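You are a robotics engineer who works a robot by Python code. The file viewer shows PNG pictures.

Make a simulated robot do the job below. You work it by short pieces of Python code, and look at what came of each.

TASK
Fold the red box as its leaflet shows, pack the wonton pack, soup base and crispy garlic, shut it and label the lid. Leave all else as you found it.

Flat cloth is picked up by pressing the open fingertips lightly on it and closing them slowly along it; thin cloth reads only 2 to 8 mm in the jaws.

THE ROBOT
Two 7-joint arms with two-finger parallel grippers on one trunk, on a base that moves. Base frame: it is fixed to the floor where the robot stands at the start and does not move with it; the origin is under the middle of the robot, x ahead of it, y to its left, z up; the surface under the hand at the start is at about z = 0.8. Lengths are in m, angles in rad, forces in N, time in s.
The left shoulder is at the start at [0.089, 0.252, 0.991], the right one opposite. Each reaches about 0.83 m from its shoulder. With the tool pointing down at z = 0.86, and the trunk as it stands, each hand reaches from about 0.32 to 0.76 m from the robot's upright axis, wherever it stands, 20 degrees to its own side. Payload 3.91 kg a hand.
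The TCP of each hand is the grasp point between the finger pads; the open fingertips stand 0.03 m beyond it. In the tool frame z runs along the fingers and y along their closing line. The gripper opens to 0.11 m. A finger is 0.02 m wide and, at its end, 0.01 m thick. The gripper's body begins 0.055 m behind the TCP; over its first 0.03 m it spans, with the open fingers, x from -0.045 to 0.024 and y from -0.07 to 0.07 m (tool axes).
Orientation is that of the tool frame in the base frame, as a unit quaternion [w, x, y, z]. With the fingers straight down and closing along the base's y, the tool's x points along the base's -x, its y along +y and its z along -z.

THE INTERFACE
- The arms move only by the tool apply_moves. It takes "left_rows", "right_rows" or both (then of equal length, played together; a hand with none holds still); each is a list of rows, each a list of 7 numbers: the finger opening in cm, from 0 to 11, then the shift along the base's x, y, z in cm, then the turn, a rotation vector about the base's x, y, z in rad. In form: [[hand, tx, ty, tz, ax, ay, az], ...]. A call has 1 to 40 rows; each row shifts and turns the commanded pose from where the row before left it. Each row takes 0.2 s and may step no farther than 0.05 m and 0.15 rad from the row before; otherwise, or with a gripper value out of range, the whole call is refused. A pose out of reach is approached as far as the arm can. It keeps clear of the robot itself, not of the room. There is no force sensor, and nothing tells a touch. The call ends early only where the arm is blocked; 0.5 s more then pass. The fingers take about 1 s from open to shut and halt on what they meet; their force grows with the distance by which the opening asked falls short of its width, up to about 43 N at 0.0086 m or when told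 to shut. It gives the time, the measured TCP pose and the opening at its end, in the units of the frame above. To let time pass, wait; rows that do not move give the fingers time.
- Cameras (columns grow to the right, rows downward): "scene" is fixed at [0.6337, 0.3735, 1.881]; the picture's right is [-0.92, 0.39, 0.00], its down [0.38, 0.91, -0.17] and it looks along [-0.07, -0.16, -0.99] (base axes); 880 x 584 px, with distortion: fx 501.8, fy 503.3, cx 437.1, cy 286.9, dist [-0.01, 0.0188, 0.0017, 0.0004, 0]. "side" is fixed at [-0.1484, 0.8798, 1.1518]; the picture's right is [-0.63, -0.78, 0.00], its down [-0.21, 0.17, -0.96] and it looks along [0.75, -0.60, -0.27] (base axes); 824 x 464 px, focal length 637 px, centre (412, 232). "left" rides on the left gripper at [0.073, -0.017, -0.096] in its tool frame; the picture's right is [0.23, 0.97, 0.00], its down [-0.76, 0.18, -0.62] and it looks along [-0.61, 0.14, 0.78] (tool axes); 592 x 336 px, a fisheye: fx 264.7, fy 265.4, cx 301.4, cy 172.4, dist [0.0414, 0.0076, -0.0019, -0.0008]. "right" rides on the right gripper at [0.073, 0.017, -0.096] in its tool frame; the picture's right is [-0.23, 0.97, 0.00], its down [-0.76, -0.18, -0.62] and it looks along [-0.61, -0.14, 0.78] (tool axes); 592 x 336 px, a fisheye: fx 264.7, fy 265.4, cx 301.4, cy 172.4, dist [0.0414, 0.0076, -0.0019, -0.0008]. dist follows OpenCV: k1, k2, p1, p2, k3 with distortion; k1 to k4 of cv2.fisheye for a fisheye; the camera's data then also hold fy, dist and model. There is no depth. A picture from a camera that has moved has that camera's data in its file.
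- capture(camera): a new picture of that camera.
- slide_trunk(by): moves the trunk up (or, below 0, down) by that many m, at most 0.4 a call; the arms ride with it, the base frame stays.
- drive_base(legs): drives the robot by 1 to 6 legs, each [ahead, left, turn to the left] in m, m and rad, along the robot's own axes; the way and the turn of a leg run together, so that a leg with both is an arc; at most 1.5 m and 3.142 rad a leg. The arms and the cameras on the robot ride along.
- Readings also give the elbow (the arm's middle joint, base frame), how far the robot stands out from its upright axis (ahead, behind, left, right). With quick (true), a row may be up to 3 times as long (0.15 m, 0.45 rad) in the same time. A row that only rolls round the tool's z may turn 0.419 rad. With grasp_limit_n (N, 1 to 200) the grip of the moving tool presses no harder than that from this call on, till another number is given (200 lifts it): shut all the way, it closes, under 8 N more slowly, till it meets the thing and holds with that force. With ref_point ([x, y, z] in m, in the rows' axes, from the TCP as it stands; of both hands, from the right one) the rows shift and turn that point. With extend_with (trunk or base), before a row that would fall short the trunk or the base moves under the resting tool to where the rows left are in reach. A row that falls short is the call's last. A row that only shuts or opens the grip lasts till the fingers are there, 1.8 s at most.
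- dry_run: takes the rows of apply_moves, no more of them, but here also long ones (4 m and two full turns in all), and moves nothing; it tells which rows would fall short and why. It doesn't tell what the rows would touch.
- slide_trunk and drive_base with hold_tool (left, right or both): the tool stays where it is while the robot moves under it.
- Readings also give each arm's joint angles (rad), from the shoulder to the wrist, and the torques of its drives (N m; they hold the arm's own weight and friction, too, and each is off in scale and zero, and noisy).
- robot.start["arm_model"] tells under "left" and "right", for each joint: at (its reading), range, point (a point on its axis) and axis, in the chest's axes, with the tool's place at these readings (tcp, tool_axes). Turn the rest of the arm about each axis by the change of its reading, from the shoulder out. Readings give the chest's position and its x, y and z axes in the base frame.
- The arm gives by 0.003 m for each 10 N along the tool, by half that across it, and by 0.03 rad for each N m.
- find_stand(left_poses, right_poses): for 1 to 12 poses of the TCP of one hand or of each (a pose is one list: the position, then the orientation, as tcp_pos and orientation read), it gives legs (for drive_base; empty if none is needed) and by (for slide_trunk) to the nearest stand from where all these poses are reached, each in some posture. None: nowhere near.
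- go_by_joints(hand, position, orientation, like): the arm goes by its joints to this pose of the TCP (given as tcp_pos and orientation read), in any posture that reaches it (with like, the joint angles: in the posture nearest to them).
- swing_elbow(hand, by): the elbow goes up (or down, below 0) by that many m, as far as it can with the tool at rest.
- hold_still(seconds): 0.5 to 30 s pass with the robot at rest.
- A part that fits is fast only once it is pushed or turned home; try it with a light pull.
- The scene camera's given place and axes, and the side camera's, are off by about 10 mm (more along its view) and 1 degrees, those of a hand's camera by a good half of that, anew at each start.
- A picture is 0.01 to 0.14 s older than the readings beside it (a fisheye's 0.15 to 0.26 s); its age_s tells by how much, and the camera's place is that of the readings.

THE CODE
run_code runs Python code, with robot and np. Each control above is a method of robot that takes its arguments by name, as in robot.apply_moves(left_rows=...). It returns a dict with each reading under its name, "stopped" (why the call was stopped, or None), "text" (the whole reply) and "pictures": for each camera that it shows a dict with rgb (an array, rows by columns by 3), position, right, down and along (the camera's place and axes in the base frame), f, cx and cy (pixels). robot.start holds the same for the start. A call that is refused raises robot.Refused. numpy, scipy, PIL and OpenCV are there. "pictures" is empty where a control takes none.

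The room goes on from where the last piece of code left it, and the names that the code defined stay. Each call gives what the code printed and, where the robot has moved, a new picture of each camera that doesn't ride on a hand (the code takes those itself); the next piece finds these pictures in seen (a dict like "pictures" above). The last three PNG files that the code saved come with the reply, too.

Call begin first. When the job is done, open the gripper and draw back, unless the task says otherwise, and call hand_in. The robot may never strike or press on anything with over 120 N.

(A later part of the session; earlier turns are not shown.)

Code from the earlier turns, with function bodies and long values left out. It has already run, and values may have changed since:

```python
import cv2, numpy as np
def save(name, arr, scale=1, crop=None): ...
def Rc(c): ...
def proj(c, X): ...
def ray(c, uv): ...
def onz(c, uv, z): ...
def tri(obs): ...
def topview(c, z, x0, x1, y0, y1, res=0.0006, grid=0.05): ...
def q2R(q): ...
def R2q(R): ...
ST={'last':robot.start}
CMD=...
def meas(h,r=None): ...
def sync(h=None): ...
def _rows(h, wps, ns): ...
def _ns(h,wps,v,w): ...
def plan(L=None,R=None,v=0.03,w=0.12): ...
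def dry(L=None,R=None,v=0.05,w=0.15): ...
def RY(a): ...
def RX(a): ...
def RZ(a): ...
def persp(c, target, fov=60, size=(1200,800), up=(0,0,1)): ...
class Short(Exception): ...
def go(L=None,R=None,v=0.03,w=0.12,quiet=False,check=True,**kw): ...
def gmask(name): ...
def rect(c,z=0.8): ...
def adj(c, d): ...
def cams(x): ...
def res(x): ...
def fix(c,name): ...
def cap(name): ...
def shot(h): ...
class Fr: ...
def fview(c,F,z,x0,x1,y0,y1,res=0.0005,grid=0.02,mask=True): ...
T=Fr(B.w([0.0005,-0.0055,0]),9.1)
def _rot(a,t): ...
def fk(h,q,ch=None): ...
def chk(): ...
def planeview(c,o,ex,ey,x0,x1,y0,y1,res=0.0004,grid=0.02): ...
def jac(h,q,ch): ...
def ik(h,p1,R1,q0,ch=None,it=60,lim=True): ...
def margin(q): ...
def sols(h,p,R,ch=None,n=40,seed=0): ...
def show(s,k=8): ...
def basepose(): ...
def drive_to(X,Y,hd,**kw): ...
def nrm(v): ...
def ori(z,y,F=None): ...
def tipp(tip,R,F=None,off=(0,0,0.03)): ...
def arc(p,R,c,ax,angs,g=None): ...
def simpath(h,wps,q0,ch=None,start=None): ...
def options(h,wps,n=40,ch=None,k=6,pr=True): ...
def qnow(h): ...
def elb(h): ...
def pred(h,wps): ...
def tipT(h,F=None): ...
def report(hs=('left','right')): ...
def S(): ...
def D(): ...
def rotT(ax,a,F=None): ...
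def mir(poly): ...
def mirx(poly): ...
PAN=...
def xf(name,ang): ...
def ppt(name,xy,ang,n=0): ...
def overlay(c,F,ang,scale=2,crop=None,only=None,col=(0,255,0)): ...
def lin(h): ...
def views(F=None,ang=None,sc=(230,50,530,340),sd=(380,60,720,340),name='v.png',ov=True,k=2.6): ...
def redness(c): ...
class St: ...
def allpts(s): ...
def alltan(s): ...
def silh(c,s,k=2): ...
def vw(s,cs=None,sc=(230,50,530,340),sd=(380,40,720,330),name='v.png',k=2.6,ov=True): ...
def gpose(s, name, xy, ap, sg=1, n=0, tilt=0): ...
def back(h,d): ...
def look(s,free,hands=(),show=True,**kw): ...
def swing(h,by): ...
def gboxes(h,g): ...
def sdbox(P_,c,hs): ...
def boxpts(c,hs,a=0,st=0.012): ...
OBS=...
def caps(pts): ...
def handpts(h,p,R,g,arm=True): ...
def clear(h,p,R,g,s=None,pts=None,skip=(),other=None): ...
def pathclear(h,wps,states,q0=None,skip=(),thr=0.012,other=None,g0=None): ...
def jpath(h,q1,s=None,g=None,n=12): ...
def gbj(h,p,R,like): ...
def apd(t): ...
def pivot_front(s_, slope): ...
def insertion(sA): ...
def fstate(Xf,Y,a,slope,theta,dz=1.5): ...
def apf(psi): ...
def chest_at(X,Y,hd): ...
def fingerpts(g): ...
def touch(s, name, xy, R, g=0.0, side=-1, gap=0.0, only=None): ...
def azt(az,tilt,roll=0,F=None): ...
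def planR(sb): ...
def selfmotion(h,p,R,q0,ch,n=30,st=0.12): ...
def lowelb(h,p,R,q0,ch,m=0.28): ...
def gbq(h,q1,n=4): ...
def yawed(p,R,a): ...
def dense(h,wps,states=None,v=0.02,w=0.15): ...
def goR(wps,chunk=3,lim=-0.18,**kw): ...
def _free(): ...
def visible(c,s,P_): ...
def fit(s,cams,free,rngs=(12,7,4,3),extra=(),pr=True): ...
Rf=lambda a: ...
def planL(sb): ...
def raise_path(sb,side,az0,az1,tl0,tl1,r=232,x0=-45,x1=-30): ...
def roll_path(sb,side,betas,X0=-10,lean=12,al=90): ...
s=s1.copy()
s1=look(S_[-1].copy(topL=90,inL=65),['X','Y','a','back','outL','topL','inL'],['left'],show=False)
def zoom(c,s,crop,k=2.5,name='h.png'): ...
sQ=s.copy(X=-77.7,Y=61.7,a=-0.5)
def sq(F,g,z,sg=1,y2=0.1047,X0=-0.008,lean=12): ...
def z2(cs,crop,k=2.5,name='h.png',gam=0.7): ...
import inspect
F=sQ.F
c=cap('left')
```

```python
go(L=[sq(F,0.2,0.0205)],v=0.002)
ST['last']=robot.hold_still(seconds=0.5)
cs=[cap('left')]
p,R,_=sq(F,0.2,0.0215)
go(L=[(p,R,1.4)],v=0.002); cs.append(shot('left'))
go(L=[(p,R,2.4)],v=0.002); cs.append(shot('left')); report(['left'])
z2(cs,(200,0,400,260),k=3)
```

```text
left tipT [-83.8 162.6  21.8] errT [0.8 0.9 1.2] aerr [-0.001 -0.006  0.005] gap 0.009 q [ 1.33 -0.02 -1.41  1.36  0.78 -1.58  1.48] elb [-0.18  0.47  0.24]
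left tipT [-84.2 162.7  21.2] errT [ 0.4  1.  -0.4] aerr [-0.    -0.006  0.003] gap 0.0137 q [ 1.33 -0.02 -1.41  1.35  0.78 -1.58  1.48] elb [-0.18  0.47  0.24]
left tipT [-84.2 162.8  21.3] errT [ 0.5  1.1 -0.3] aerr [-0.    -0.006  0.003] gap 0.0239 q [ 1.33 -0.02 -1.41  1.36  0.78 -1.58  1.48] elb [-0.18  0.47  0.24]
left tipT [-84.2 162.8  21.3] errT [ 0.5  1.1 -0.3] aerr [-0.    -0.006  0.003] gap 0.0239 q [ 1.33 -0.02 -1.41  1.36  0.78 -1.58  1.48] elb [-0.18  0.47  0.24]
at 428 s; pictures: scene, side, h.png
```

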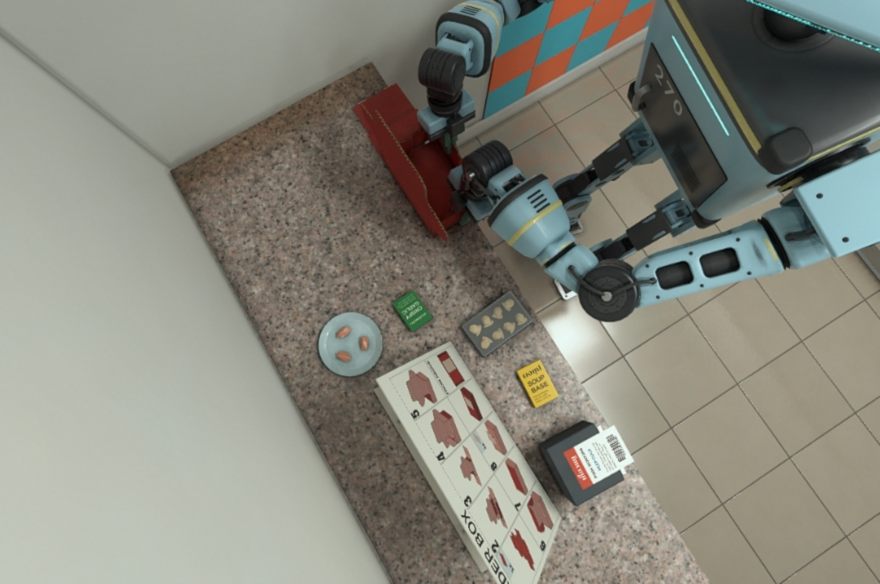

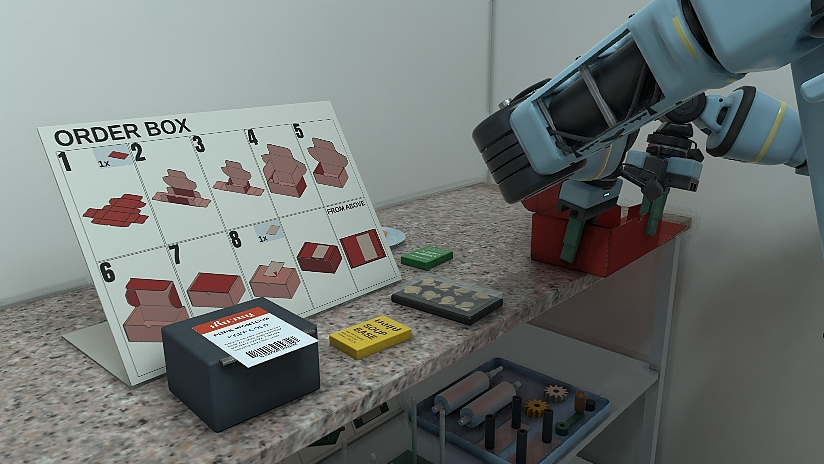

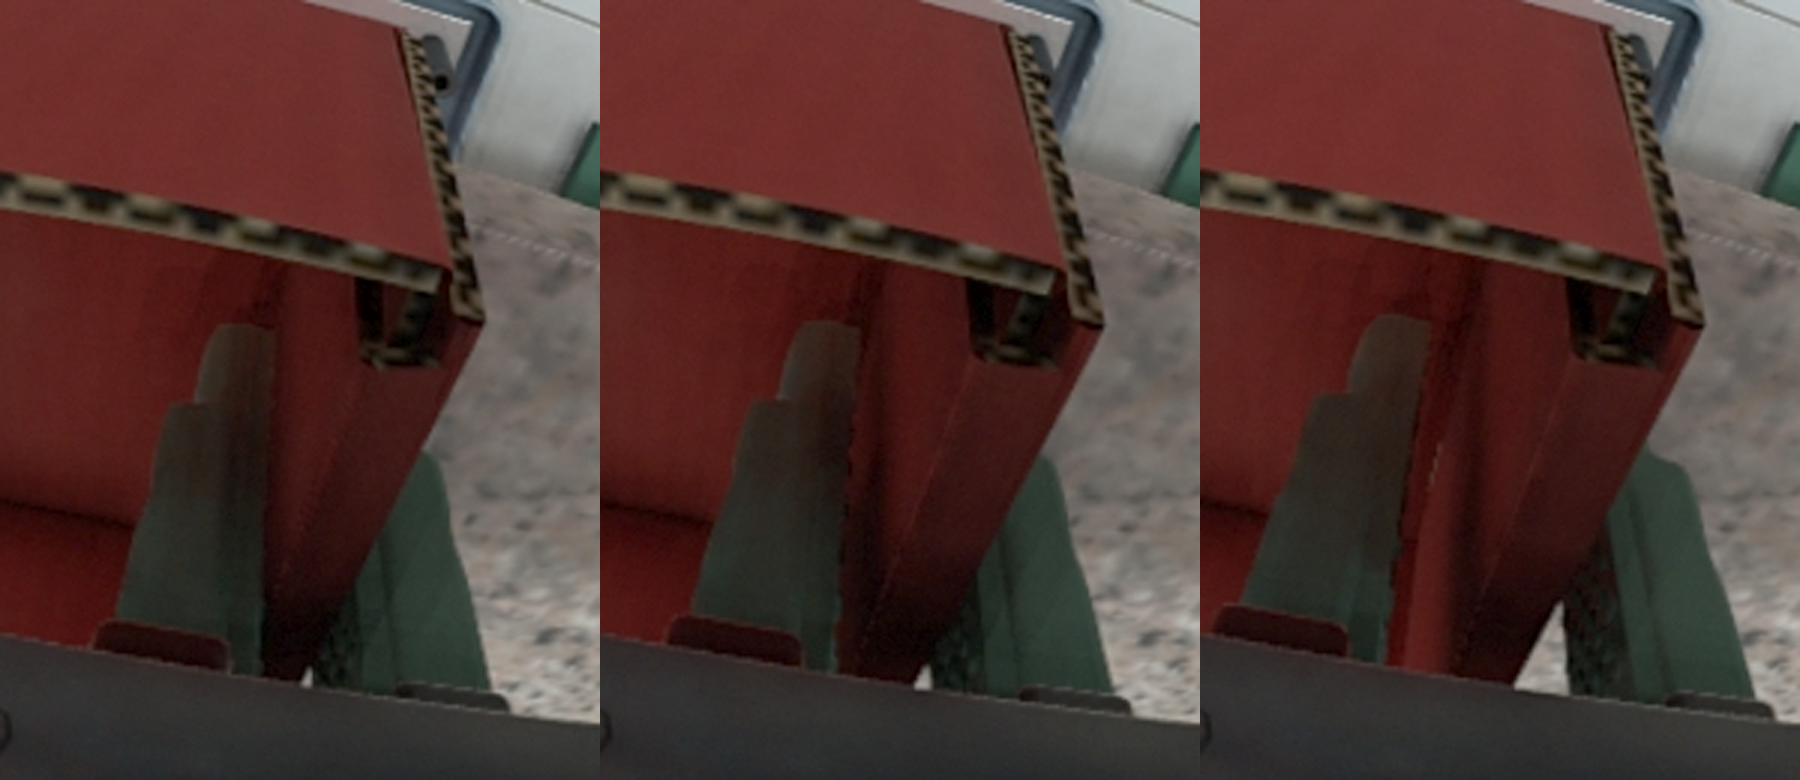

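```python
p,R,_=sq(F,0.2,0.0215)
go(L=[(p,R,5.0)],v=0.004,grasp_limit_n=200); cs=[shot('left')]
go(L=[(p-R.apply([0,0,0.075]),R,5.0)],v=0.02)
s=s1.copy(outL=90,topL=90,inL=90)
s=look(s,['X','Y','a','outL','inL','front'],hands=('left',))
cs.append(ST['cams'][-1])
z2(cs,(150,0,450,300),k=3,name='z.png')
```

```text
left tipT [-84.1 162.7  21.3] errT [ 0.5  1.  -0.3] aerr [-0.    -0.006  0.003] gap 0.0498 q [ 1.33 -0.02 -1.41  1.35  0.78 -1.58  1.48] elb [-0.18  0.47  0.24]
left tipT [-101.   163.1   92.5] errT [-0.7  1.3 -2.4] aerr [-0.    -0.006  0.003] gap 0.0498 q [ 1.4  -0.01 -1.35  1.52  0.86 -1.75  1.55] elb [-0.17  0.47  0.27]
fit X=-78.6(0.2) Y=63.3(0.3) a=-0.4(0.1) outL=91.0(0.7) inL=253.7(4.5) front=86.9(0.2) n [117, 47, 115, 19, 35, 17] med 0.63
at 431 s; pictures: scene, side, v.png, h.png, z.png
```

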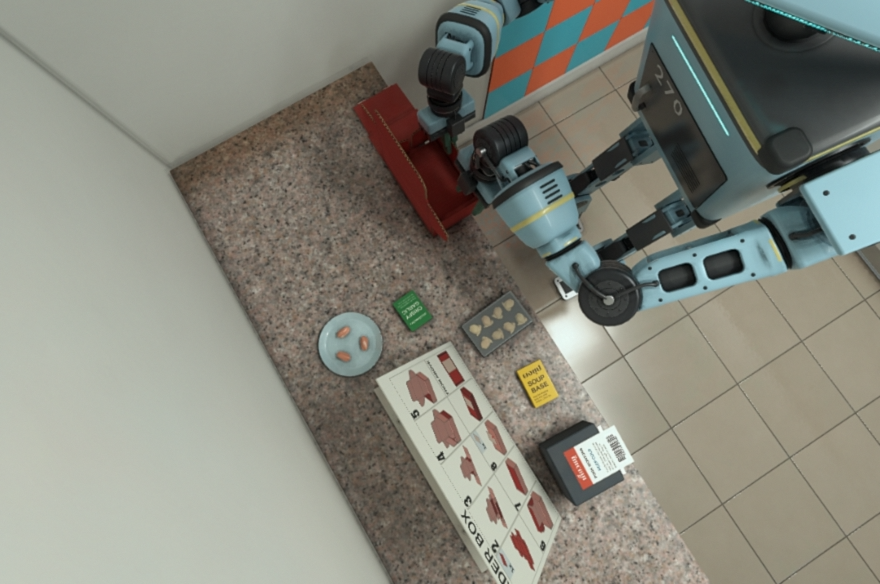

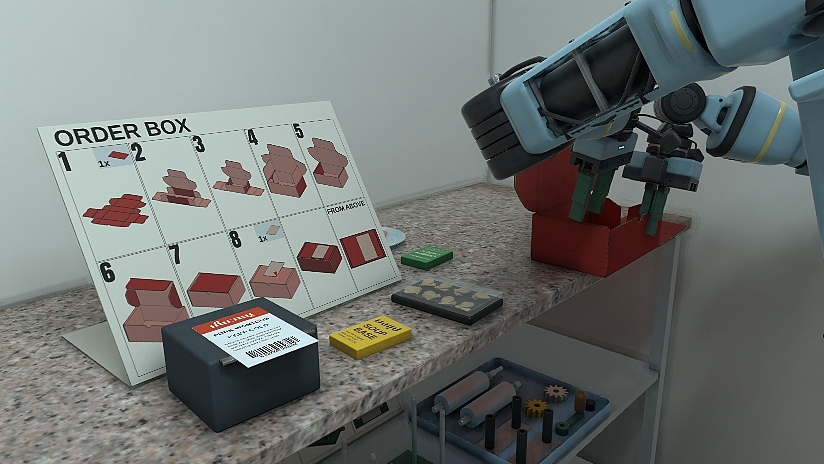

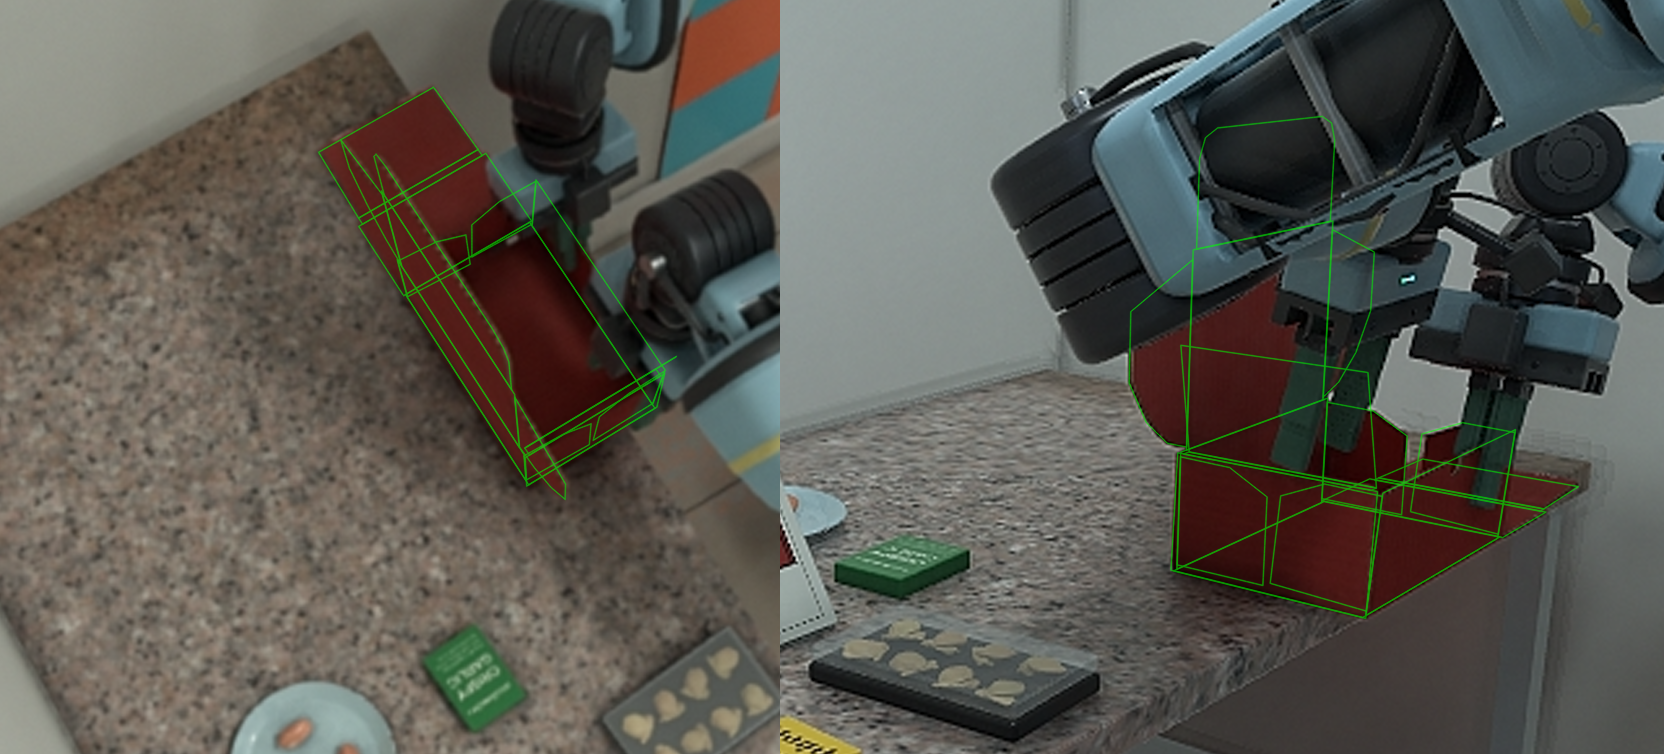

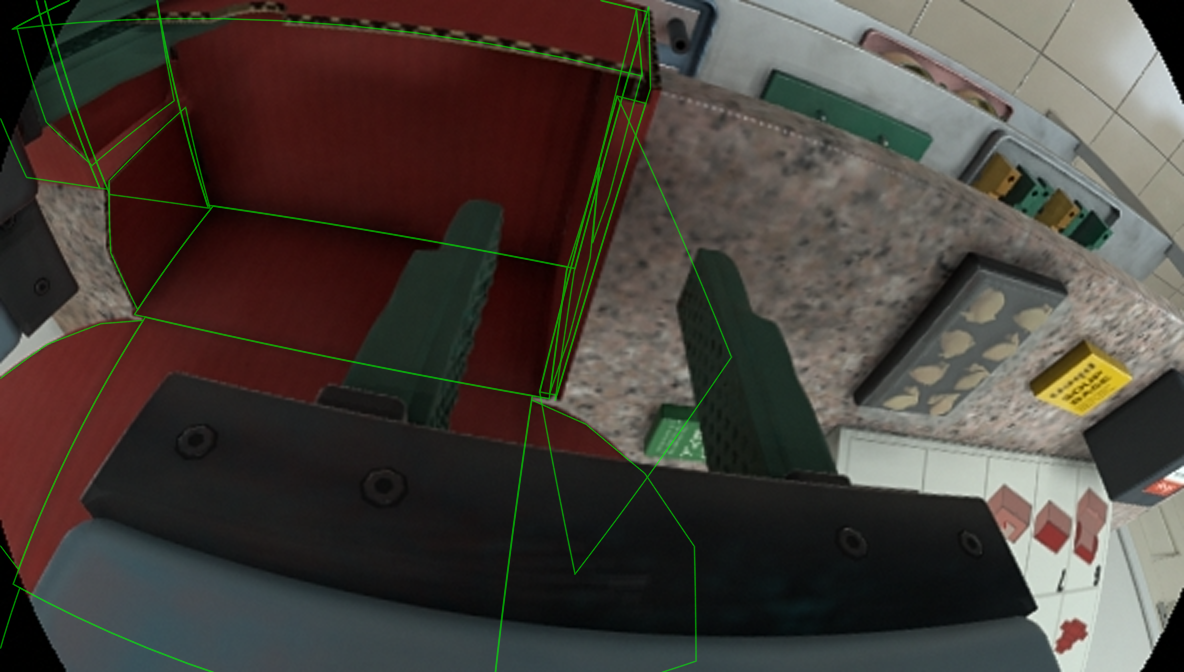

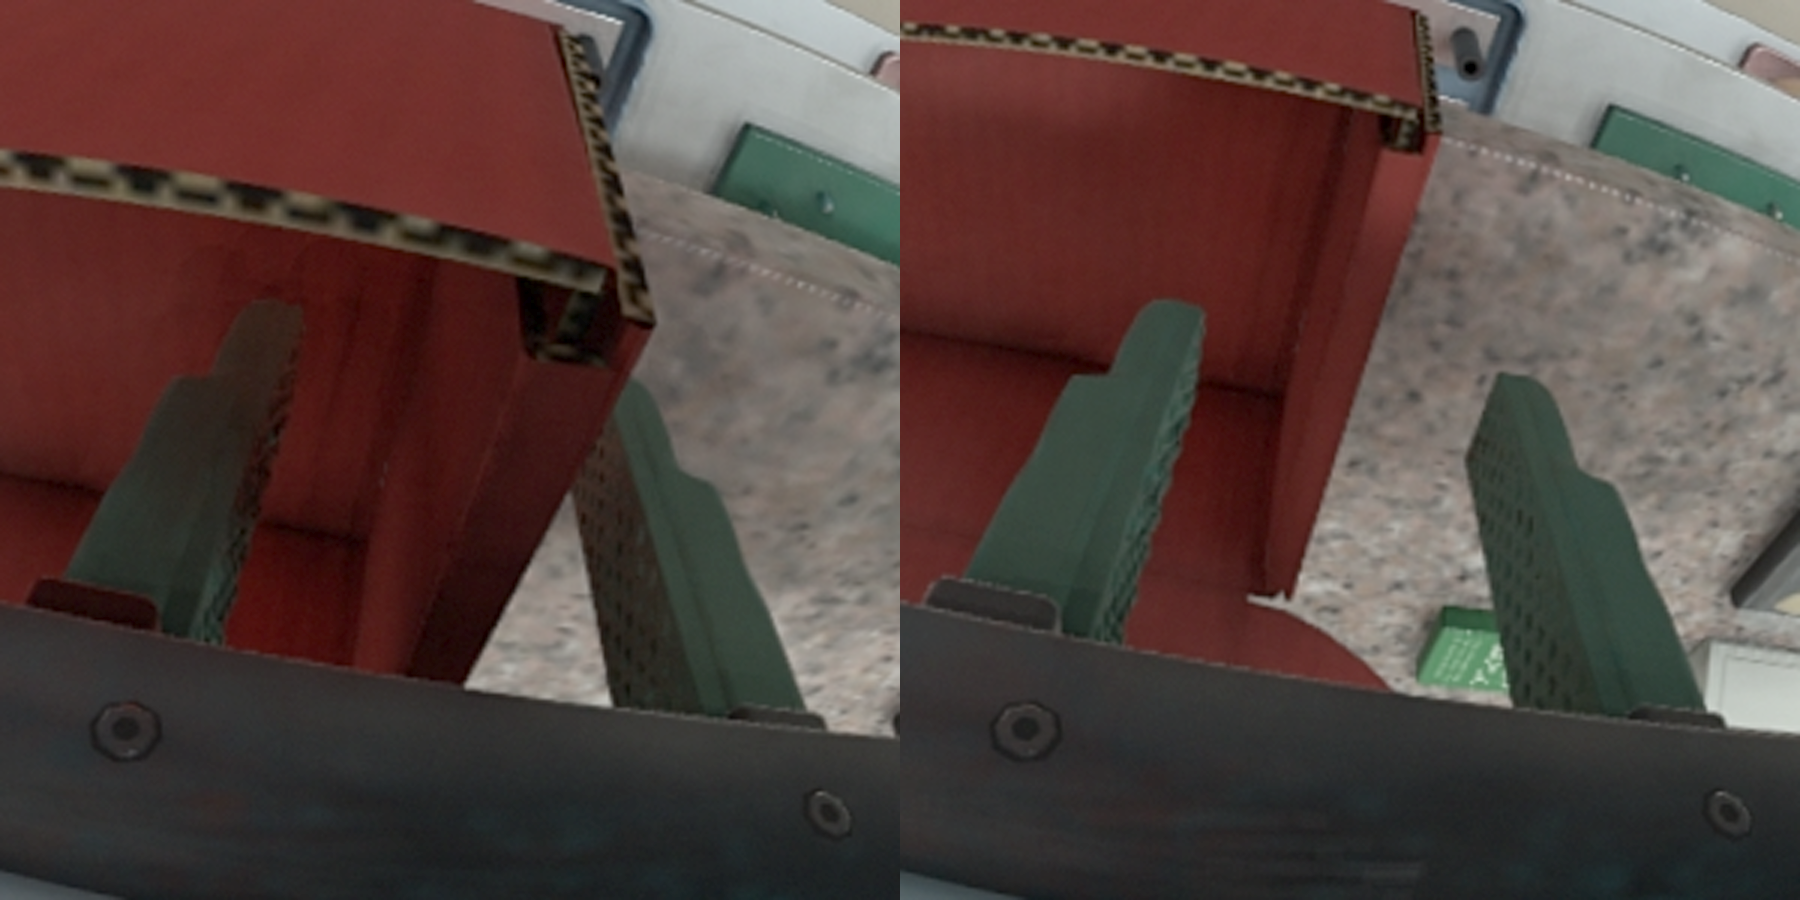

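```python
s=s.copy(inL=90,outL=90)
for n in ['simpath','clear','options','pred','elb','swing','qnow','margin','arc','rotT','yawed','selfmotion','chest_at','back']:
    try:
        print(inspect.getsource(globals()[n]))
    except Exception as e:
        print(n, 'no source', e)
print(OBS)
```

```text
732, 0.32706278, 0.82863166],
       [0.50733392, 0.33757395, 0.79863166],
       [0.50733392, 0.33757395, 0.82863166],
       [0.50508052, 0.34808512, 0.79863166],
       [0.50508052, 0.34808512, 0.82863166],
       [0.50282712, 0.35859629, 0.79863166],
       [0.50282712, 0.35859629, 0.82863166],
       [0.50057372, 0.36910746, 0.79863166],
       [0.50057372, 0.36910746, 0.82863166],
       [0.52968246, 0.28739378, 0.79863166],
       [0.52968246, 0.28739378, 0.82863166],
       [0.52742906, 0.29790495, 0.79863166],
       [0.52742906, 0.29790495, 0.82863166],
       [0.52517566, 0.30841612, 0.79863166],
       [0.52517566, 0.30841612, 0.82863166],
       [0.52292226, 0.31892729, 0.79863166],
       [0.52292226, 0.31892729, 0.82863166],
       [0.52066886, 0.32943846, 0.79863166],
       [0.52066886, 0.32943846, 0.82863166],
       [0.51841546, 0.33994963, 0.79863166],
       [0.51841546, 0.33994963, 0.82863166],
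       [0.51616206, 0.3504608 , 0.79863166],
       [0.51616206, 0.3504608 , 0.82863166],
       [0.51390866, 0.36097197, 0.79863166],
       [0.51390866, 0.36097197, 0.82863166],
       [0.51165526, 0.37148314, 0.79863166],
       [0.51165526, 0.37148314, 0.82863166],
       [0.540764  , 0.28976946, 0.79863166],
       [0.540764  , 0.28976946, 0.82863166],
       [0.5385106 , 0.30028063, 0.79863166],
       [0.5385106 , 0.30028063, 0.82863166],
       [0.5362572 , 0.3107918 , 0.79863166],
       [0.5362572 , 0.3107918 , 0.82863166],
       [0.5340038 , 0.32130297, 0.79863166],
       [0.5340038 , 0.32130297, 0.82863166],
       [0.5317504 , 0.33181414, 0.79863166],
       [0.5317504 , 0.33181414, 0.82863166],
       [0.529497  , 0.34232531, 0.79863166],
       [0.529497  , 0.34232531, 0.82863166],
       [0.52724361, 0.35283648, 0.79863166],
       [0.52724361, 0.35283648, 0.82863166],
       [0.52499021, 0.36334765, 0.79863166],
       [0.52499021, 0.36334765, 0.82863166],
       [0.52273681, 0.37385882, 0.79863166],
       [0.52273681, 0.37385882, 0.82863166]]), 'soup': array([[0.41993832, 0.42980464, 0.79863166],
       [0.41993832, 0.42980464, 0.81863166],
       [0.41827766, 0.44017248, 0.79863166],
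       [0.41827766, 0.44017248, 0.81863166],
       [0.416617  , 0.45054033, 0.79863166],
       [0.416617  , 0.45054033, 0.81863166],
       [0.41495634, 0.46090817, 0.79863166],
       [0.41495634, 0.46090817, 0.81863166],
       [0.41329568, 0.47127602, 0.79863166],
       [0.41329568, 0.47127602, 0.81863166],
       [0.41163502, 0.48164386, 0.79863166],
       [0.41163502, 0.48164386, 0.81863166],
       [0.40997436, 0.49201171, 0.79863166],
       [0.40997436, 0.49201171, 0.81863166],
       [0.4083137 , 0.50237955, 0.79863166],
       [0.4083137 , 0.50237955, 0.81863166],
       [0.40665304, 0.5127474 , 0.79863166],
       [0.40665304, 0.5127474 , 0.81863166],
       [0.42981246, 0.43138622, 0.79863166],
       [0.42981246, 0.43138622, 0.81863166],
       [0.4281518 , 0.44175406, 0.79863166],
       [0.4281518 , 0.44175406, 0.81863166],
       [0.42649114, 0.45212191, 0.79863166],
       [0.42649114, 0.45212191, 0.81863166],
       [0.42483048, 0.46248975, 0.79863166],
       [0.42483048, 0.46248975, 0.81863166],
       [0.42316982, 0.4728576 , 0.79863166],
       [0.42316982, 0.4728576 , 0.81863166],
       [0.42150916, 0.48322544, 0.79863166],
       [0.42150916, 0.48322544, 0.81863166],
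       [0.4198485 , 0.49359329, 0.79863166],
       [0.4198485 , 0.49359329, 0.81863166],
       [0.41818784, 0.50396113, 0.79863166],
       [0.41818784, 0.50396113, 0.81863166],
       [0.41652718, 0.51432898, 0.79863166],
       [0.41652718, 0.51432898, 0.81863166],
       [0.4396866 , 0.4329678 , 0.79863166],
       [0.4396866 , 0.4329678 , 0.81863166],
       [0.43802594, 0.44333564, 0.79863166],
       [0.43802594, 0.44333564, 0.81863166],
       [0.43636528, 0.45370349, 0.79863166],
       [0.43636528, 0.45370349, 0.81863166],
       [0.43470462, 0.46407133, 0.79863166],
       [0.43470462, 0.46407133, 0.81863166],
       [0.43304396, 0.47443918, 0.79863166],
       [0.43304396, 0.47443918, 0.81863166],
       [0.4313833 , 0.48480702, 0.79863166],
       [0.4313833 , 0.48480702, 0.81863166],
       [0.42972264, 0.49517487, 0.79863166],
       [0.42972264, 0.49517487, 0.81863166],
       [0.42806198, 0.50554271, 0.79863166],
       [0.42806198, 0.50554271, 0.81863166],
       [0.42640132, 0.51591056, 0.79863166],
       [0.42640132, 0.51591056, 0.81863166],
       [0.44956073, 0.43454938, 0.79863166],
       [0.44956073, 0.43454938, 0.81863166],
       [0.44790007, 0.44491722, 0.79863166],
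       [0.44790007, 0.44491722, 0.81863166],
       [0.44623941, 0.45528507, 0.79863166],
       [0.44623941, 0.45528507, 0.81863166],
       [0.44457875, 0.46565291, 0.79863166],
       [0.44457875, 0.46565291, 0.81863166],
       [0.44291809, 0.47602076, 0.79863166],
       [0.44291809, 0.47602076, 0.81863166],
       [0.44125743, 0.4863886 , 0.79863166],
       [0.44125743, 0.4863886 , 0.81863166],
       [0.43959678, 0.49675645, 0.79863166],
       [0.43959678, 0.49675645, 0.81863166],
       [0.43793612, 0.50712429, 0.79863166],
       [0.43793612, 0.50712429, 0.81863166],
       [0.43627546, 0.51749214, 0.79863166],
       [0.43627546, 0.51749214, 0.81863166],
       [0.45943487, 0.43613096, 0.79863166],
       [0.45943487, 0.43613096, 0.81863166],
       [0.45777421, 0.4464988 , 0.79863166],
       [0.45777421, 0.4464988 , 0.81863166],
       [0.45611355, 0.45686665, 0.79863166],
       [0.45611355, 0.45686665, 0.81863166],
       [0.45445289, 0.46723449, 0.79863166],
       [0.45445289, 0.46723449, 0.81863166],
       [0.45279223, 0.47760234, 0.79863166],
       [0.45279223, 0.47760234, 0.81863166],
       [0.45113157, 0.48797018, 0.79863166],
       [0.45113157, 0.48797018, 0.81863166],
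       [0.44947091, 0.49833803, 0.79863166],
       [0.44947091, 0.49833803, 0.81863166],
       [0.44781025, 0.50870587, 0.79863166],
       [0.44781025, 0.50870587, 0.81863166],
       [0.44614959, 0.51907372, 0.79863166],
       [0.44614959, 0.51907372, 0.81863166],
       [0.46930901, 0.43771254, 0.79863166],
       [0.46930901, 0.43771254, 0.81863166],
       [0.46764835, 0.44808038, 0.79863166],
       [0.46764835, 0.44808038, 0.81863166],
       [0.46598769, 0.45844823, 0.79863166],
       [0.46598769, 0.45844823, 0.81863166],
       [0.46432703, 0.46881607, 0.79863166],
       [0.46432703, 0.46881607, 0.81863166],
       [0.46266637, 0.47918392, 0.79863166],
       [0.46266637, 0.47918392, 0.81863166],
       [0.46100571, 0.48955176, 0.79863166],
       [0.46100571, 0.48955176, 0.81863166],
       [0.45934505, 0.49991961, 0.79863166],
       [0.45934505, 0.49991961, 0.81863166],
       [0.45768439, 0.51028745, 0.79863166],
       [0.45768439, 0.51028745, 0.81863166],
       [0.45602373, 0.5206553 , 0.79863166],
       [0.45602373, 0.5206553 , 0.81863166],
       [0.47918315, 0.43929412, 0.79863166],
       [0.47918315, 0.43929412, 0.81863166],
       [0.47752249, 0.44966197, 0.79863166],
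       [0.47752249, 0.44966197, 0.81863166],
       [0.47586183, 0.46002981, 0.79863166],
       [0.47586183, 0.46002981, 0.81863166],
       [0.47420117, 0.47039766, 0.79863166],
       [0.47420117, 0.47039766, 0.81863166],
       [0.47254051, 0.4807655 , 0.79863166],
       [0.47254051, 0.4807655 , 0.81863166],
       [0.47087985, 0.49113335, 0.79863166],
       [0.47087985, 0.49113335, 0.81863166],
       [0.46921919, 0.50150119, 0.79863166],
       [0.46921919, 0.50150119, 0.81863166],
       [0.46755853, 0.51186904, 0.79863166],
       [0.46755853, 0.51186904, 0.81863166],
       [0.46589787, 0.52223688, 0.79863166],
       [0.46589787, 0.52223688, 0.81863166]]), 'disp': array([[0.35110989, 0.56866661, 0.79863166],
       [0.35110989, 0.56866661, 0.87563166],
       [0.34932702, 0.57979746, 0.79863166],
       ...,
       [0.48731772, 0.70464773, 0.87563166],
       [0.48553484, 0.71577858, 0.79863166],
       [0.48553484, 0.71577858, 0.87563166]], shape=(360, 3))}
at 431 s; pictures: none, as the robot has not moved
```

```python
print(list(OBS)); print({k:(v[0],v[1],v[2],np.round(np.array(v[3])*1000).astype(int).tolist()) for k,v in PAN.items()})
```

```text
['leaflet', 'plate', 'garlic', 'wonton', 'soup', 'disp']
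{'base': (None, None, None, [[-65000, -103000], [-65000, 103000], [65000, 103000], [65000, -103000]]), 'front': ('base', (-65, 0), (0, 1, 0), [[-65000, -99000], [-142000, -99000], [-142000, 99000], [-65000, 99000]]), 'back': ('base', (65, 0), (0, -1, 0), [[65000, -99000], [143000, -99000], [143000, 99000], [65000, 99000]]), 'earFL': ('front', (0, 99), (1, 0, 0), [[-68000, 99000], [-68000, 162000], [-125000, 162000], [-139000, 135000], [-140000, 99000]]), 'earFR': ('front', (0, -99), (-1, 0, 0), [[-68000, -99000], [-68000, -162000], [-125000, -162000], [-139000, -135000], [-140000, -99000]]), 'earBL': ('back', (0, 99), (1, 0, 0), [[68000, 99000], [68000, 162000], [125000, 162000], [139000, 135000], [140000, 99000]]), 'earBR': ('back', (0, -99), (-1, 0, 0), [[68000, -99000], [68000, -162000], [125000, -162000], [139000, -135000], [140000, -99000]]), 'lid': ('back', (143, 0), (0, -1, 0), [[143000, -92000], [270000, -92000], [270000, 92000], [143000, 92000]]), 'wingL': ('lid', (0, 92), (1, 0, 0), [[145000, 92000], [152000, 115000], [170000, 140000], [198000, 160000], [241000, 160000], [264000, 92000]]), 'wingR': ('lid', (0, -92), (-1, 0, 0), [[145000, -92000], [152000, -115000], [170000, -140000], [198000, -160000], [241000, -160000], [264000, -92000]]), 'tuck': ('lid', (270, 0), (0, -1, 0), [[270000, -88000], [325000, -88000], [337000, -82000], [342000, -68000], [342000, 68000], [337000, 82000], [325000, 88000], [270000, 88000]]), 'outL': ('base', (0, 103), (1, 0, 0), [[-67000, 103000], [-67000, 181000], [67000, 181000], [67000, 103000]]), 'topL': ('outL', (0, 181), (1, 0, 0), [[-63000, 181000], [-63000, 188000], [63000, 188000], [63000, 181000]]), 'inL': ('topL', (0, 188), (1, 0, 0), [[-63000, 188000], [-61000, 262500], [61000, 262500], [63000, 188000]]), 'outR': ('base',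 (0, -103), (-1, 0, 0), [[-67000, -103000], [-67000, -181000], [67000, -181000], [67000, -103000]]), 'topR': ('outR', (0, -181), (-1, 0, 0), [[-63000, -181000], [-63000, -188000], [63000, -188000], [63000, -181000]]), 'inR': ('topR', (0, -188), (-1, 0, 0), [[-63000, -188000], [-61000, -262500], [61000, -262500], [63000, -188000]])}
at 431 s; pictures: none, as the robot has not moved
```

```python
F=s.F
for Yb in (170,200):
    sb=s.copy(Y=Yb,a=0,X=-78)
    pl=sq(sb.F,0,0.025)
    print('Y',Yb)
    qL=pathclear('left',[sq(F,0,0.025),pl],[s,sb],skip=[('f',n) for n in ('outL','inL','topL','earFL','earBL')])
    oth=handpts('left',pl[0],pl[1],0.9)
    for az0,az1 in ((40,30),(25,20),(10,10)):
        W,S_=raise_path(sb,'R',az0,az1,68,60,x0=-52,x1=-35)
        print(' az',az0,az1)
        options('right',W,k=3)
```

```text
Y 170
left margin 0.31 qend [ 1.29  0.3  -1.4   1.72  0.81 -1.62  1.5 ] elb [-0.18  0.58  0.24] minY 0.47 | close: F-/topL -4@0, F-/inL -4@0, F+/topL -3@1, F+/outL -3@1, F+/earFL -0@1, F-/earFL 0@0, F-/outL 3@0, F+/inL 4@1, F+/earBL 8@1, F-/earBL 8@1
 az 40 30
True 11 m0.26 [ 0.31  0.09  0.52  1.54 -1.88  1.41  1.66] -> [ 0.28 -0.1   0.23  2.25 -2.44  1.48  2.4 ] elb [-0.52  0.    0.09] [-0.52  0.08  0.08] minY 0.00 minZ 0.08 j2 -0.10
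True 11 m0.26 [ 0.34  0.97 -0.59  1.54 -0.63  0.49  1.31] -> [ 1.93  1.11 -2.29  2.25 -0.3  -0.49  1.71] elb [-0.55 -0.21  0.21] [-0.42 -0.26  0.4 ] minY -0.27 minZ 0.21 j2 0.97
True 11 m0.26 [ 0.29  0.14  0.47  1.54  1.31 -1.35 -1.46] -> [ 0.27 -0.03  0.19  2.25  0.73 -1.43 -0.68] elb [-0.53 -0.01  0.09] [-0.53  0.05  0.08] minY -0.01 minZ 0.08 j2 -0.03
 az 25 20
True 12 m0.19 [ 0.08  0.27  0.24  1.72 -1.77  0.86  1.91] -> [ 0.19  0.14  0.01  2.32 -2.6   1.21  2.79] elb [-0.6  -0.03  0.1 ] [-0.56  0.01  0.08] minY -0.05 minZ 0.08 j2 0.14
True 12 m0.19 [ 0.09  0.24  0.27  1.72  1.35 -0.89 -1.24] -> [ 0.19  0.11  0.02  2.32  0.54 -1.23 -0.38] elb [-0.6  -0.02  0.09] [-0.56  0.02  0.08] minY -0.04 minZ 0.08 j2 0.11
True 12 m0.19 [ 0.79  1.17 -1.38  1.72 -1.79 -0.35  2.81] -> [ 1.43  1.15 -1.74  2.32 -0.07 -0.73  1.4 ] elb [-0.51 -0.25  0.28] [-0.45 -0.26  0.34] minY -0.27 minZ 0.28 j2 1.15
 az 10 10
True 11 m0.15 [-0.02  0.4   0.02  1.85  1.02 -0.4  -0.69] -> [ 0.16  0.08 -0.07  2.36  0.28 -1.17 -0.18] elb [-0.63 -0.06  0.12] [-0.57  0.03  0.08] minY -0.06 minZ 0.08 j2 0.08
True 11 m0.15 [ 0.75  1.14 -1.38  1.85 -1.07 -0.57  2.16] -> [ 1.19  1.07 -1.5   2.36 -0.07 -0.99  1.38] elb [-0.51 -0.24  0.27] [-0.45 -0.24  0.3 ] minY -0.26 minZ 0.27 j2 1.07
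True 11 m0.15 [-0.02  0.56 -0.12  1.85  0.82 -0.26 -0.36] -> [ 0.17  0.23 -0.15  2.36  0.26 -1.13 -0.01] elb [-0.63 -0.11  0.14] [-0.57 -0.02  0.09] minY -0.11 minZ 0.09 j2 0.23
Y 200
left margin 0.31 qend [ 1.28  0.39 -1.39  1.79  0.81 -1.61  1.49] elb [-0.18  0.6   0.24] minY 0.47 | close: F-/inL -4@1, F-/topL -4@1, F+/topL -3@0, F+/outL -3@0, F+/earFL -0@1, F-/earFL 0@1, F-/outL 3@1, F+/inL 4@0, F+/earBL 8@1, F-/earBL 8@1
 az 40 30
True 11 m0.23 [ 0.36  0.97 -0.65  1.61 -0.64  0.4   1.32] -> [ 1.78  1.07 -2.12  2.28 -0.18 -0.58  1.57] elb [-0.55 -0.21  0.21] [-0.41 -0.25  0.38] minY -0.27 minZ 0.21 j2 0.97
True 11 m0.23 [ 0.17  0.34  0.17  1.61 -1.64  1.04  1.76] -> [ 0.24  0.25 -0.07  2.28 -2.45  1.19  2.76] elb [-0.57 -0.06  0.1 ] [-0.55 -0.03  0.09] minY -0.08 minZ 0.09 j2 0.25
True 11 m0.23 [ 0.26  0.07  0.45  1.61  1.25 -1.34 -1.45] -> [ 0.25 -0.12  0.14  2.28  0.63 -1.44 -0.71] elb [-0.54  0.02  0.08] [-0.52  0.09  0.08] minY 0.02 minZ 0.08 j2 -0.12
 az 25 20
True 12 m0.18 [ 0.76  1.13 -1.35  1.78 -1.57 -0.33  2.55] -> [ 1.39  1.06 -1.7   2.34 -0.06 -0.83  1.39] elb [-0.51 -0.24  0.27] [-0.43 -0.25  0.32] minY -0.27 minZ 0.27 j2 1.06
True 12 m0.18 [ 0.57  1.1  -1.1   1.78 -1.65 -0.24  2.56] -> [ 1.31  1.07 -1.61  2.34 -0.04 -0.83  1.33] elb [-0.53 -0.24  0.25] [-0.43 -0.25  0.31] minY -0.26 minZ 0.25 j2 1.07
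True 12 m0.18 [ 0.06  0.23  0.19  1.78  1.3  -0.81 -1.18] -> [ 0.18  0.05 -0.05  2.34  0.44 -1.23 -0.36] elb [-0.61 -0.02  0.1 ] [-0.56  0.04  0.08] minY -0.03 minZ 0.08 j2 0.05
 az 10 10
True 11 m0.14 [ 0.73  1.09 -1.38  1.89 -0.98 -0.62  2.03] -> [ 1.15  0.97 -1.47  2.37 -0.08 -1.09  1.35] elb [-0.51 -0.24  0.25] [-0.43 -0.23  0.28] minY -0.26 minZ 0.25 j2 0.97
True 11 m0.14 [-0.03  0.3   0.02  1.89  0.9  -0.44 -0.68] -> [ 0.14 -0.05 -0.12  2.37  0.18 -1.19 -0.25] elb [-0.63 -0.03  0.11] [-0.56  0.08  0.08] minY -0.03 minZ 0.08 j2 -0.05
True 11 m0.14 [-0.02  0.46 -0.12  1.89  0.7  -0.31 -0.33] -> [ 0.17  0.12 -0.21  2.37  0.16 -1.15 -0.05] elb [-0.63 -0.08  0.12] [-0.56  0.02  0.08] minY -0.08 minZ 0.08 j2 0.12
at 431 s; pictures: none, as the robot has not moved
```

```python
def chainR(sb,az0=35,az1=25,tl0=68,tl1=60):
    Fb=sb.F
    W,S_=raise_path(sb,'R',az0,az1,tl0,tl1,x0=-52,x1=-35)
    p0,R0,_=W[0]
    A=[(p0+Fb.R.apply([-0.06,0,0.06]),R0,0),(p0+Fb.R.apply([-0.04,0,-0.008]),R0,0),(p0+Fb.R.apply([0,0,-0.008]),R0,0)]
    up=sb.copy(outR=90)
    U=[]
    for k in (0.25,0.5,0.75,1.0):
        R=azt(az1*(1-k),tl1+(12-tl1)*k,0,Fb); g=3.0*max(0,2*k-1)
        U.append(touch(up,'inR',(-35+25*k,-(232-6*k)),R,g,only=1)+(g,))
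    Wr,Sr=roll_path(sb,'R',[0,15,30,45,60,75,90,105,120,135,145])
    return A,(W,S_),(U,[up]*4),(Wr,Sr)
pr,Rr=meas('right')
for Yb in (130,160,190):
    sb=s.copy(Y=Yb,a=0,X=-78); print('Y',Yb)
    pl=sq(sb.F,0,0.025); oth=handpts('left',pl[0],pl[1],0.9)
    A,(W,S_),(U,SU),(Wr,Sr)=chainR(sb)
    out=[(pr-Rr.apply([0,0,0.07]),Rr,2.0)]
    q=pathclear('right',out+A,sb,other=oth)
    q=pathclear('right',W,S_,q0=q,other=oth,skip=[('f','inR'),('F','inR')])
    q=pathclear('right',U,SU,q0=q,other=oth,skip=[('f','inR'),('F','inR')])
    q=pathclear('right',Wr,Sr,q0=q,other=oth,skip=[('f','inR'),('F','inR')])
    q=pathclear('right',[sq(sb.F,2.0,0.02,sg=-1)],sb.copy(outR=90,topR=90,inR=80),q0=q,other=oth,skip=[('f','inR'),('F','inR')])
for w in Wr: print(np.round(sb.F.l(w[0]+w[1].apply([0,0,0.03]))*1000,1),round(w[2],2))
```

```text
Y 130
right margin 0.14 qend [ 0.2   0.4   0.25  1.48  1.6  -1.05 -1.45] elb [-0.57 -0.08  0.11] minY -0.17 | close: f-/table 7@3, F-/inR 7@3, f-/inR 9@3, f+/inR 11@3
right margin 0.27 qend [ 0.21  0.39  0.05  2.25  0.81 -1.11 -0.35] elb [-0.56 -0.07  0.11] minY -0.11 | close: f-/table 6@1, f+/table 10@1
right margin 0.00 qend [ 0.91  0.47 -0.45  1.91  0.68 -1.99  0.46] elb [-0.37 -0.12  0.18] minY -0.12 | close: 
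right margin 0.00 qend [ 0.81  0.41 -0.6   1.83  0.55 -1.81  0.52] elb [-0.39 -0.09  0.15] minY -0.12 | close: F-/topR 2@10, f-/outR 2@10, F-/outR 2@10, f-/topR 3@9, f-/earFR 6@10, F-/earFR 6@10, f-/earBR 11@10
right margin 0.27 qend [ 0.79  0.43 -0.6   1.79  0.54 -1.74  0.49] elb [-0.4  -0.09  0.15] minY -0.09 | close: F-/topR 2@0, f-/outR 2@0, F-/outR 2@0, f-/earFR 5@0, F-/earFR 5@0, f-/earBR 10@0, f+/earBR 11@0, F+/topR 11@0, c-/outR 12@0
Y 160
right margin 0.14 qend [ 0.16  0.37  0.21  1.56  1.55 -0.99 -1.4 ] elb [-0.58 -0.07  0.11] minY -0.17 | close: f-/table 7@3, F-/inR 7@3, f-/inR 9@3, f+/inR 11@3
right margin 0.23 qend [ 0.21  0.32 -0.01  2.28  0.71 -1.14 -0.32] elb [-0.56 -0.05  0.1 ] minY -0.09 | close: f-/table 6@1, f+/table 10@1
right margin 0.01 qend [ 0.94  0.44 -0.52  1.92  0.67 -2.    0.54] elb [-0.36 -0.11  0.18] minY -0.11 | close: 
right margin 0.00 qend [ 0.85  0.39 -0.68  1.83  0.55 -1.81  0.6 ] elb [-0.38 -0.08  0.16] minY -0.11 | close: F-/topR 2@10, f-/outR 2@10, F-/outR 2@10, f-/topR 3@9, f-/earFR 6@10, F-/earFR 6@10, f-/earBR 11@10
right margin 0.27 qend [ 0.82  0.4  -0.68  1.79  0.54 -1.74  0.57] elb [-0.39 -0.09  0.15] minY -0.09 | close: F-/topR 2@0, f-/outR 2@0, F-/outR 2@0, f-/earFR 5@0, F-/earFR 5@0, f-/earBR 10@0, f+/earBR 11@0, F+/topR 11@0, c-/outR 12@0
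Y 190
right margin 0.14 qend [ 0.13  0.35  0.16  1.63  1.51 -0.94 -1.36] elb [-0.59 -0.06  0.1 ] minY -0.17 | close: f-/table 7@3, F-/inR 7@3, f-/inR 9@3, f+/inR 11@3
right margin 0.21 qend [ 0.21  0.24 -0.07  2.31  0.61 -1.17 -0.31] elb [-0.55 -0.02  0.09] minY -0.08 | close: f-/table 6@1, f+/table 10@1
right margin 0.00 qend [ 0.97  0.41 -0.61  1.93  0.68 -2.    0.63] elb [-0.35 -0.1   0.19] minY -0.10 | close: 
right margin 0.00 qend [ 0.89  0.35 -0.76  1.82  0.55 -1.81  0.67] elb [-0.37 -0.07  0.16] minY -0.10 | close: F-/topR 2@10, F-/outR 2@10, f-/outR 2@10, f-/topR 3@9, f-/earFR 6@10, F-/earFR 6@10, f-/earBR 11@10
right margin 0.27 qend [ 0.86  0.37 -0.76  1.78  0.54 -1.74  0.64] elb [-0.38 -0.08  0.16] minY -0.08 | close: F-/topR 2@0, f-/outR 2@0, F-/outR 2@0, f-/earFR 5@0, F-/earFR 5@0, f-/earBR 10@0, f+/earBR 11@0, F+/topR 11@0, c-/outR 12@0
[ -10.  -134.4  124.2] 3.0
[ -10.  -118.4  126. ] 3.0
[ -10.  -106.6  124.9] 3.0
[-10.  -99.7 120.2] 3.98
[-10.  -94.2 112.2] 5.0
[-10.  -90.  101.1] 5.79
[-10.  -87.3  87.6] 6.26
[-10.  -84.1  75.5] 5.94
[-10.  -82.3  62.6] 5.3
[-10.  -83.1  50.2] 4.47
[-10.  -85.6  42.5] 3.93
at 431 s; pictures: none, as the robot has not moved
```

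```python
F=s.F
p,R,_=sq(F,0,0.027)
go(L=[(p-R.apply([0,0,0.07]),R,3.0),(p,R,3.0)],v=0.02,quiet=True)
go(L=[(p,R,1.4)],quiet=True); go(L=[(p,R,0)],quiet=True); ST['last']=robot.hold_still(seconds=0.5); report(['left'])
pr,Rr=CMD['right']['p'].copy(),CMD['right']['R']
go(R=[(pr,Rr,2.0)],quiet=True)
goR([(pr-Rr.apply([0,0,0.075]),Rr,2.0)],v=0.025)
s=look(s,['X','Y','a','front'],hands=('right',))
```

```text
left tipT [-86.7 165.2  26.7] errT [-1.   1.9 -0.4] aerr [-0.    -0.006  0.001] gap 0.0091 q [ 1.34 -0.01 -1.42  1.38  0.79 -1.59  1.49] elb [-0.18  0.47  0.25]
elbow -0.19 -> -0.15
right tipT [-149.6    5.1  110.8] errT [-0.7 -2.6 -3.1] aerr [ 0.003  0.001 -0.001] gap 0.0203 q [ 0.81  0.62 -0.4   1.97  1.09 -1.93 -1.  ] elb [-0.41 -0.15  0.19]
fit X=-78.4(0.1) Y=62.6(0.3) a=-0.4(0.1) front=87.4(0.2) n [125, 50, 118, 26, 107, 34] med 0.64
at 437 s; pictures: scene, side, v.png, h.png
```

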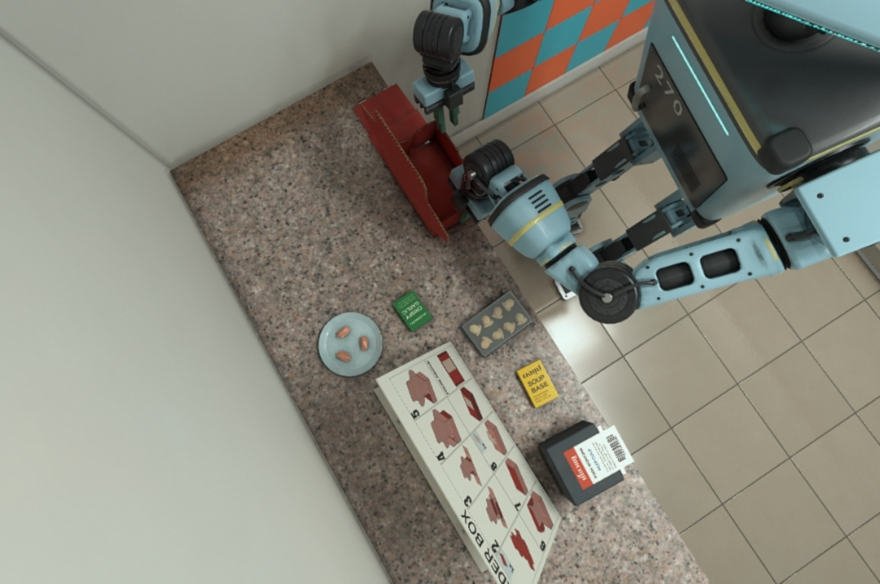

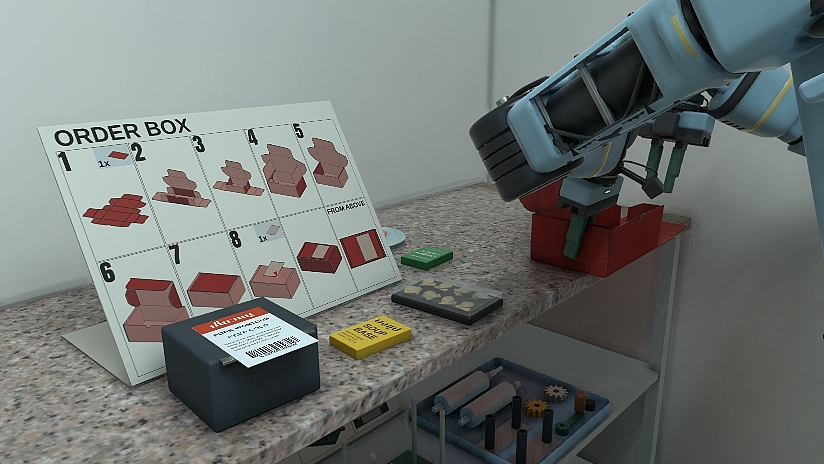

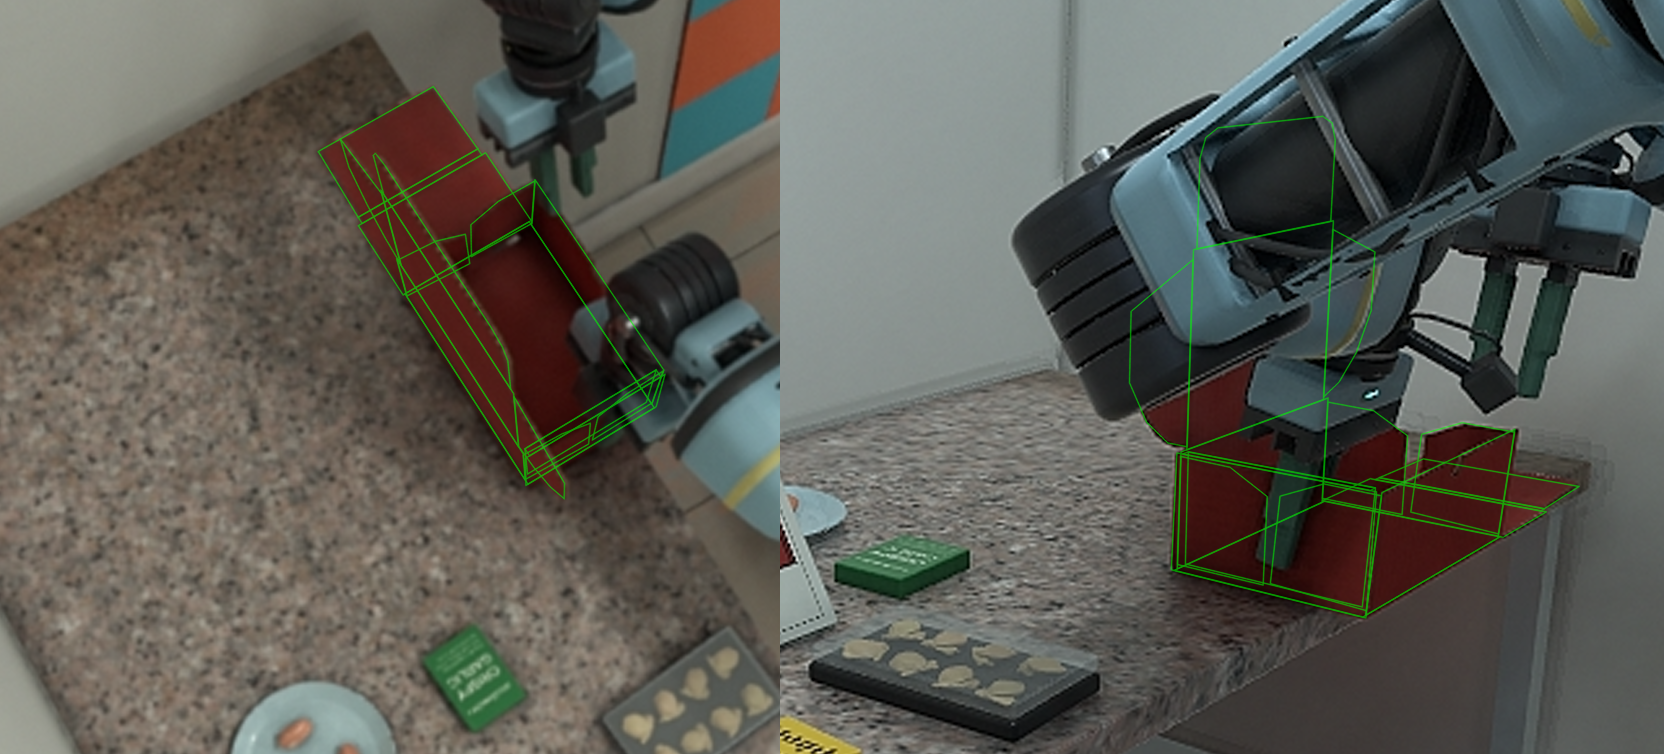

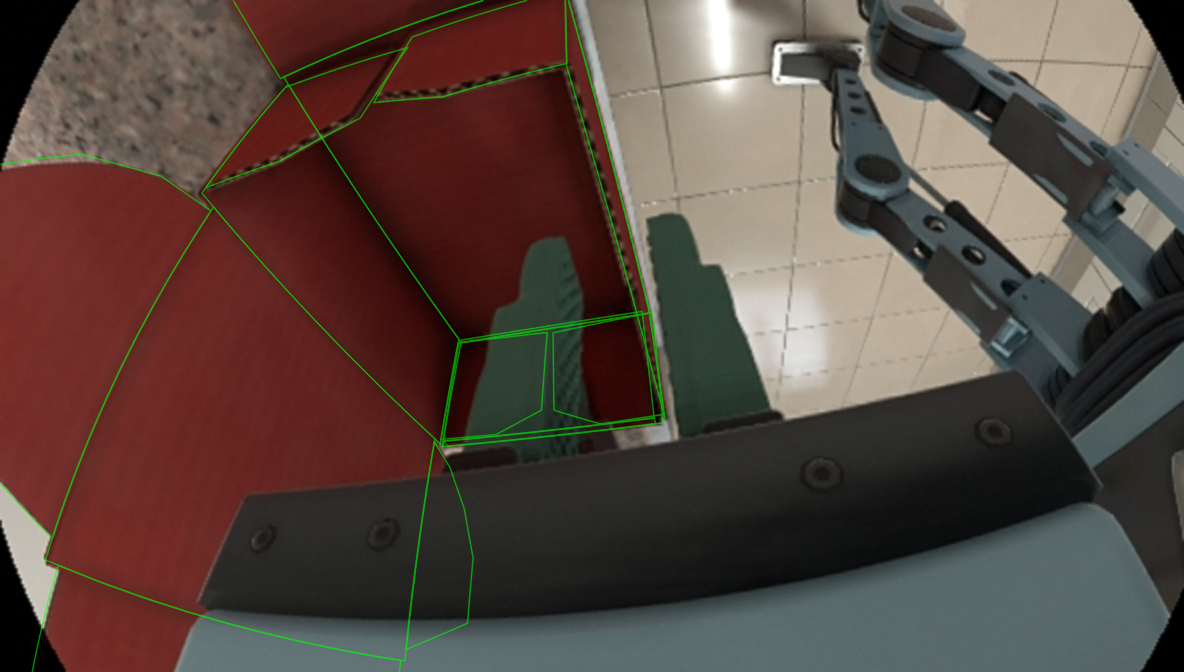

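```python
p,R=CMD['left']['p'].copy(),CMD['left']['R']
go(L=[(p+T.R.apply([0,0.09,0.0005]),R,0)],v=0.012)
s=look(s.copy(Y=s.d['Y']+90),['X','Y','a','front','outR','earFR','earBR'],hands=('right',))
oth=handpts('left',*meas('left'),0.9)
A,(W,S_),(U,SU),(Wr,Sr)=chainR(s)
q=pathclear('right',*dense('right',A,s),other=oth)
```

```text
left tipT [-85.4 254.6  26.9] errT [ 0.4  1.3 -0.6] aerr [-0.    -0.004  0.001] gap 0.0091 q [ 1.3   0.26 -1.4   1.68  0.81 -1.62  1.51] elb [-0.17  0.56  0.24]
fit X=-78.9(0.1) Y=153.5(0.3) a=-0.5(0.1) front=87.3(0.2) outR=0.7(0.2) earFR=87.0(0.9) earBR=91.5(0.9) n [129, 52, 112, 26, 97, 23] med 0.55
right margin 0.19 qend [ 0.18  0.3   0.3   1.56  1.49 -1.08 -1.41] elb [-0.57 -0.05  0.1 ] minY -0.16 | close: F-/inR 9@14, f-/table 10@14, f-/inR 10@14
at 439 s; pictures: scene, side, v.png, h.png
```

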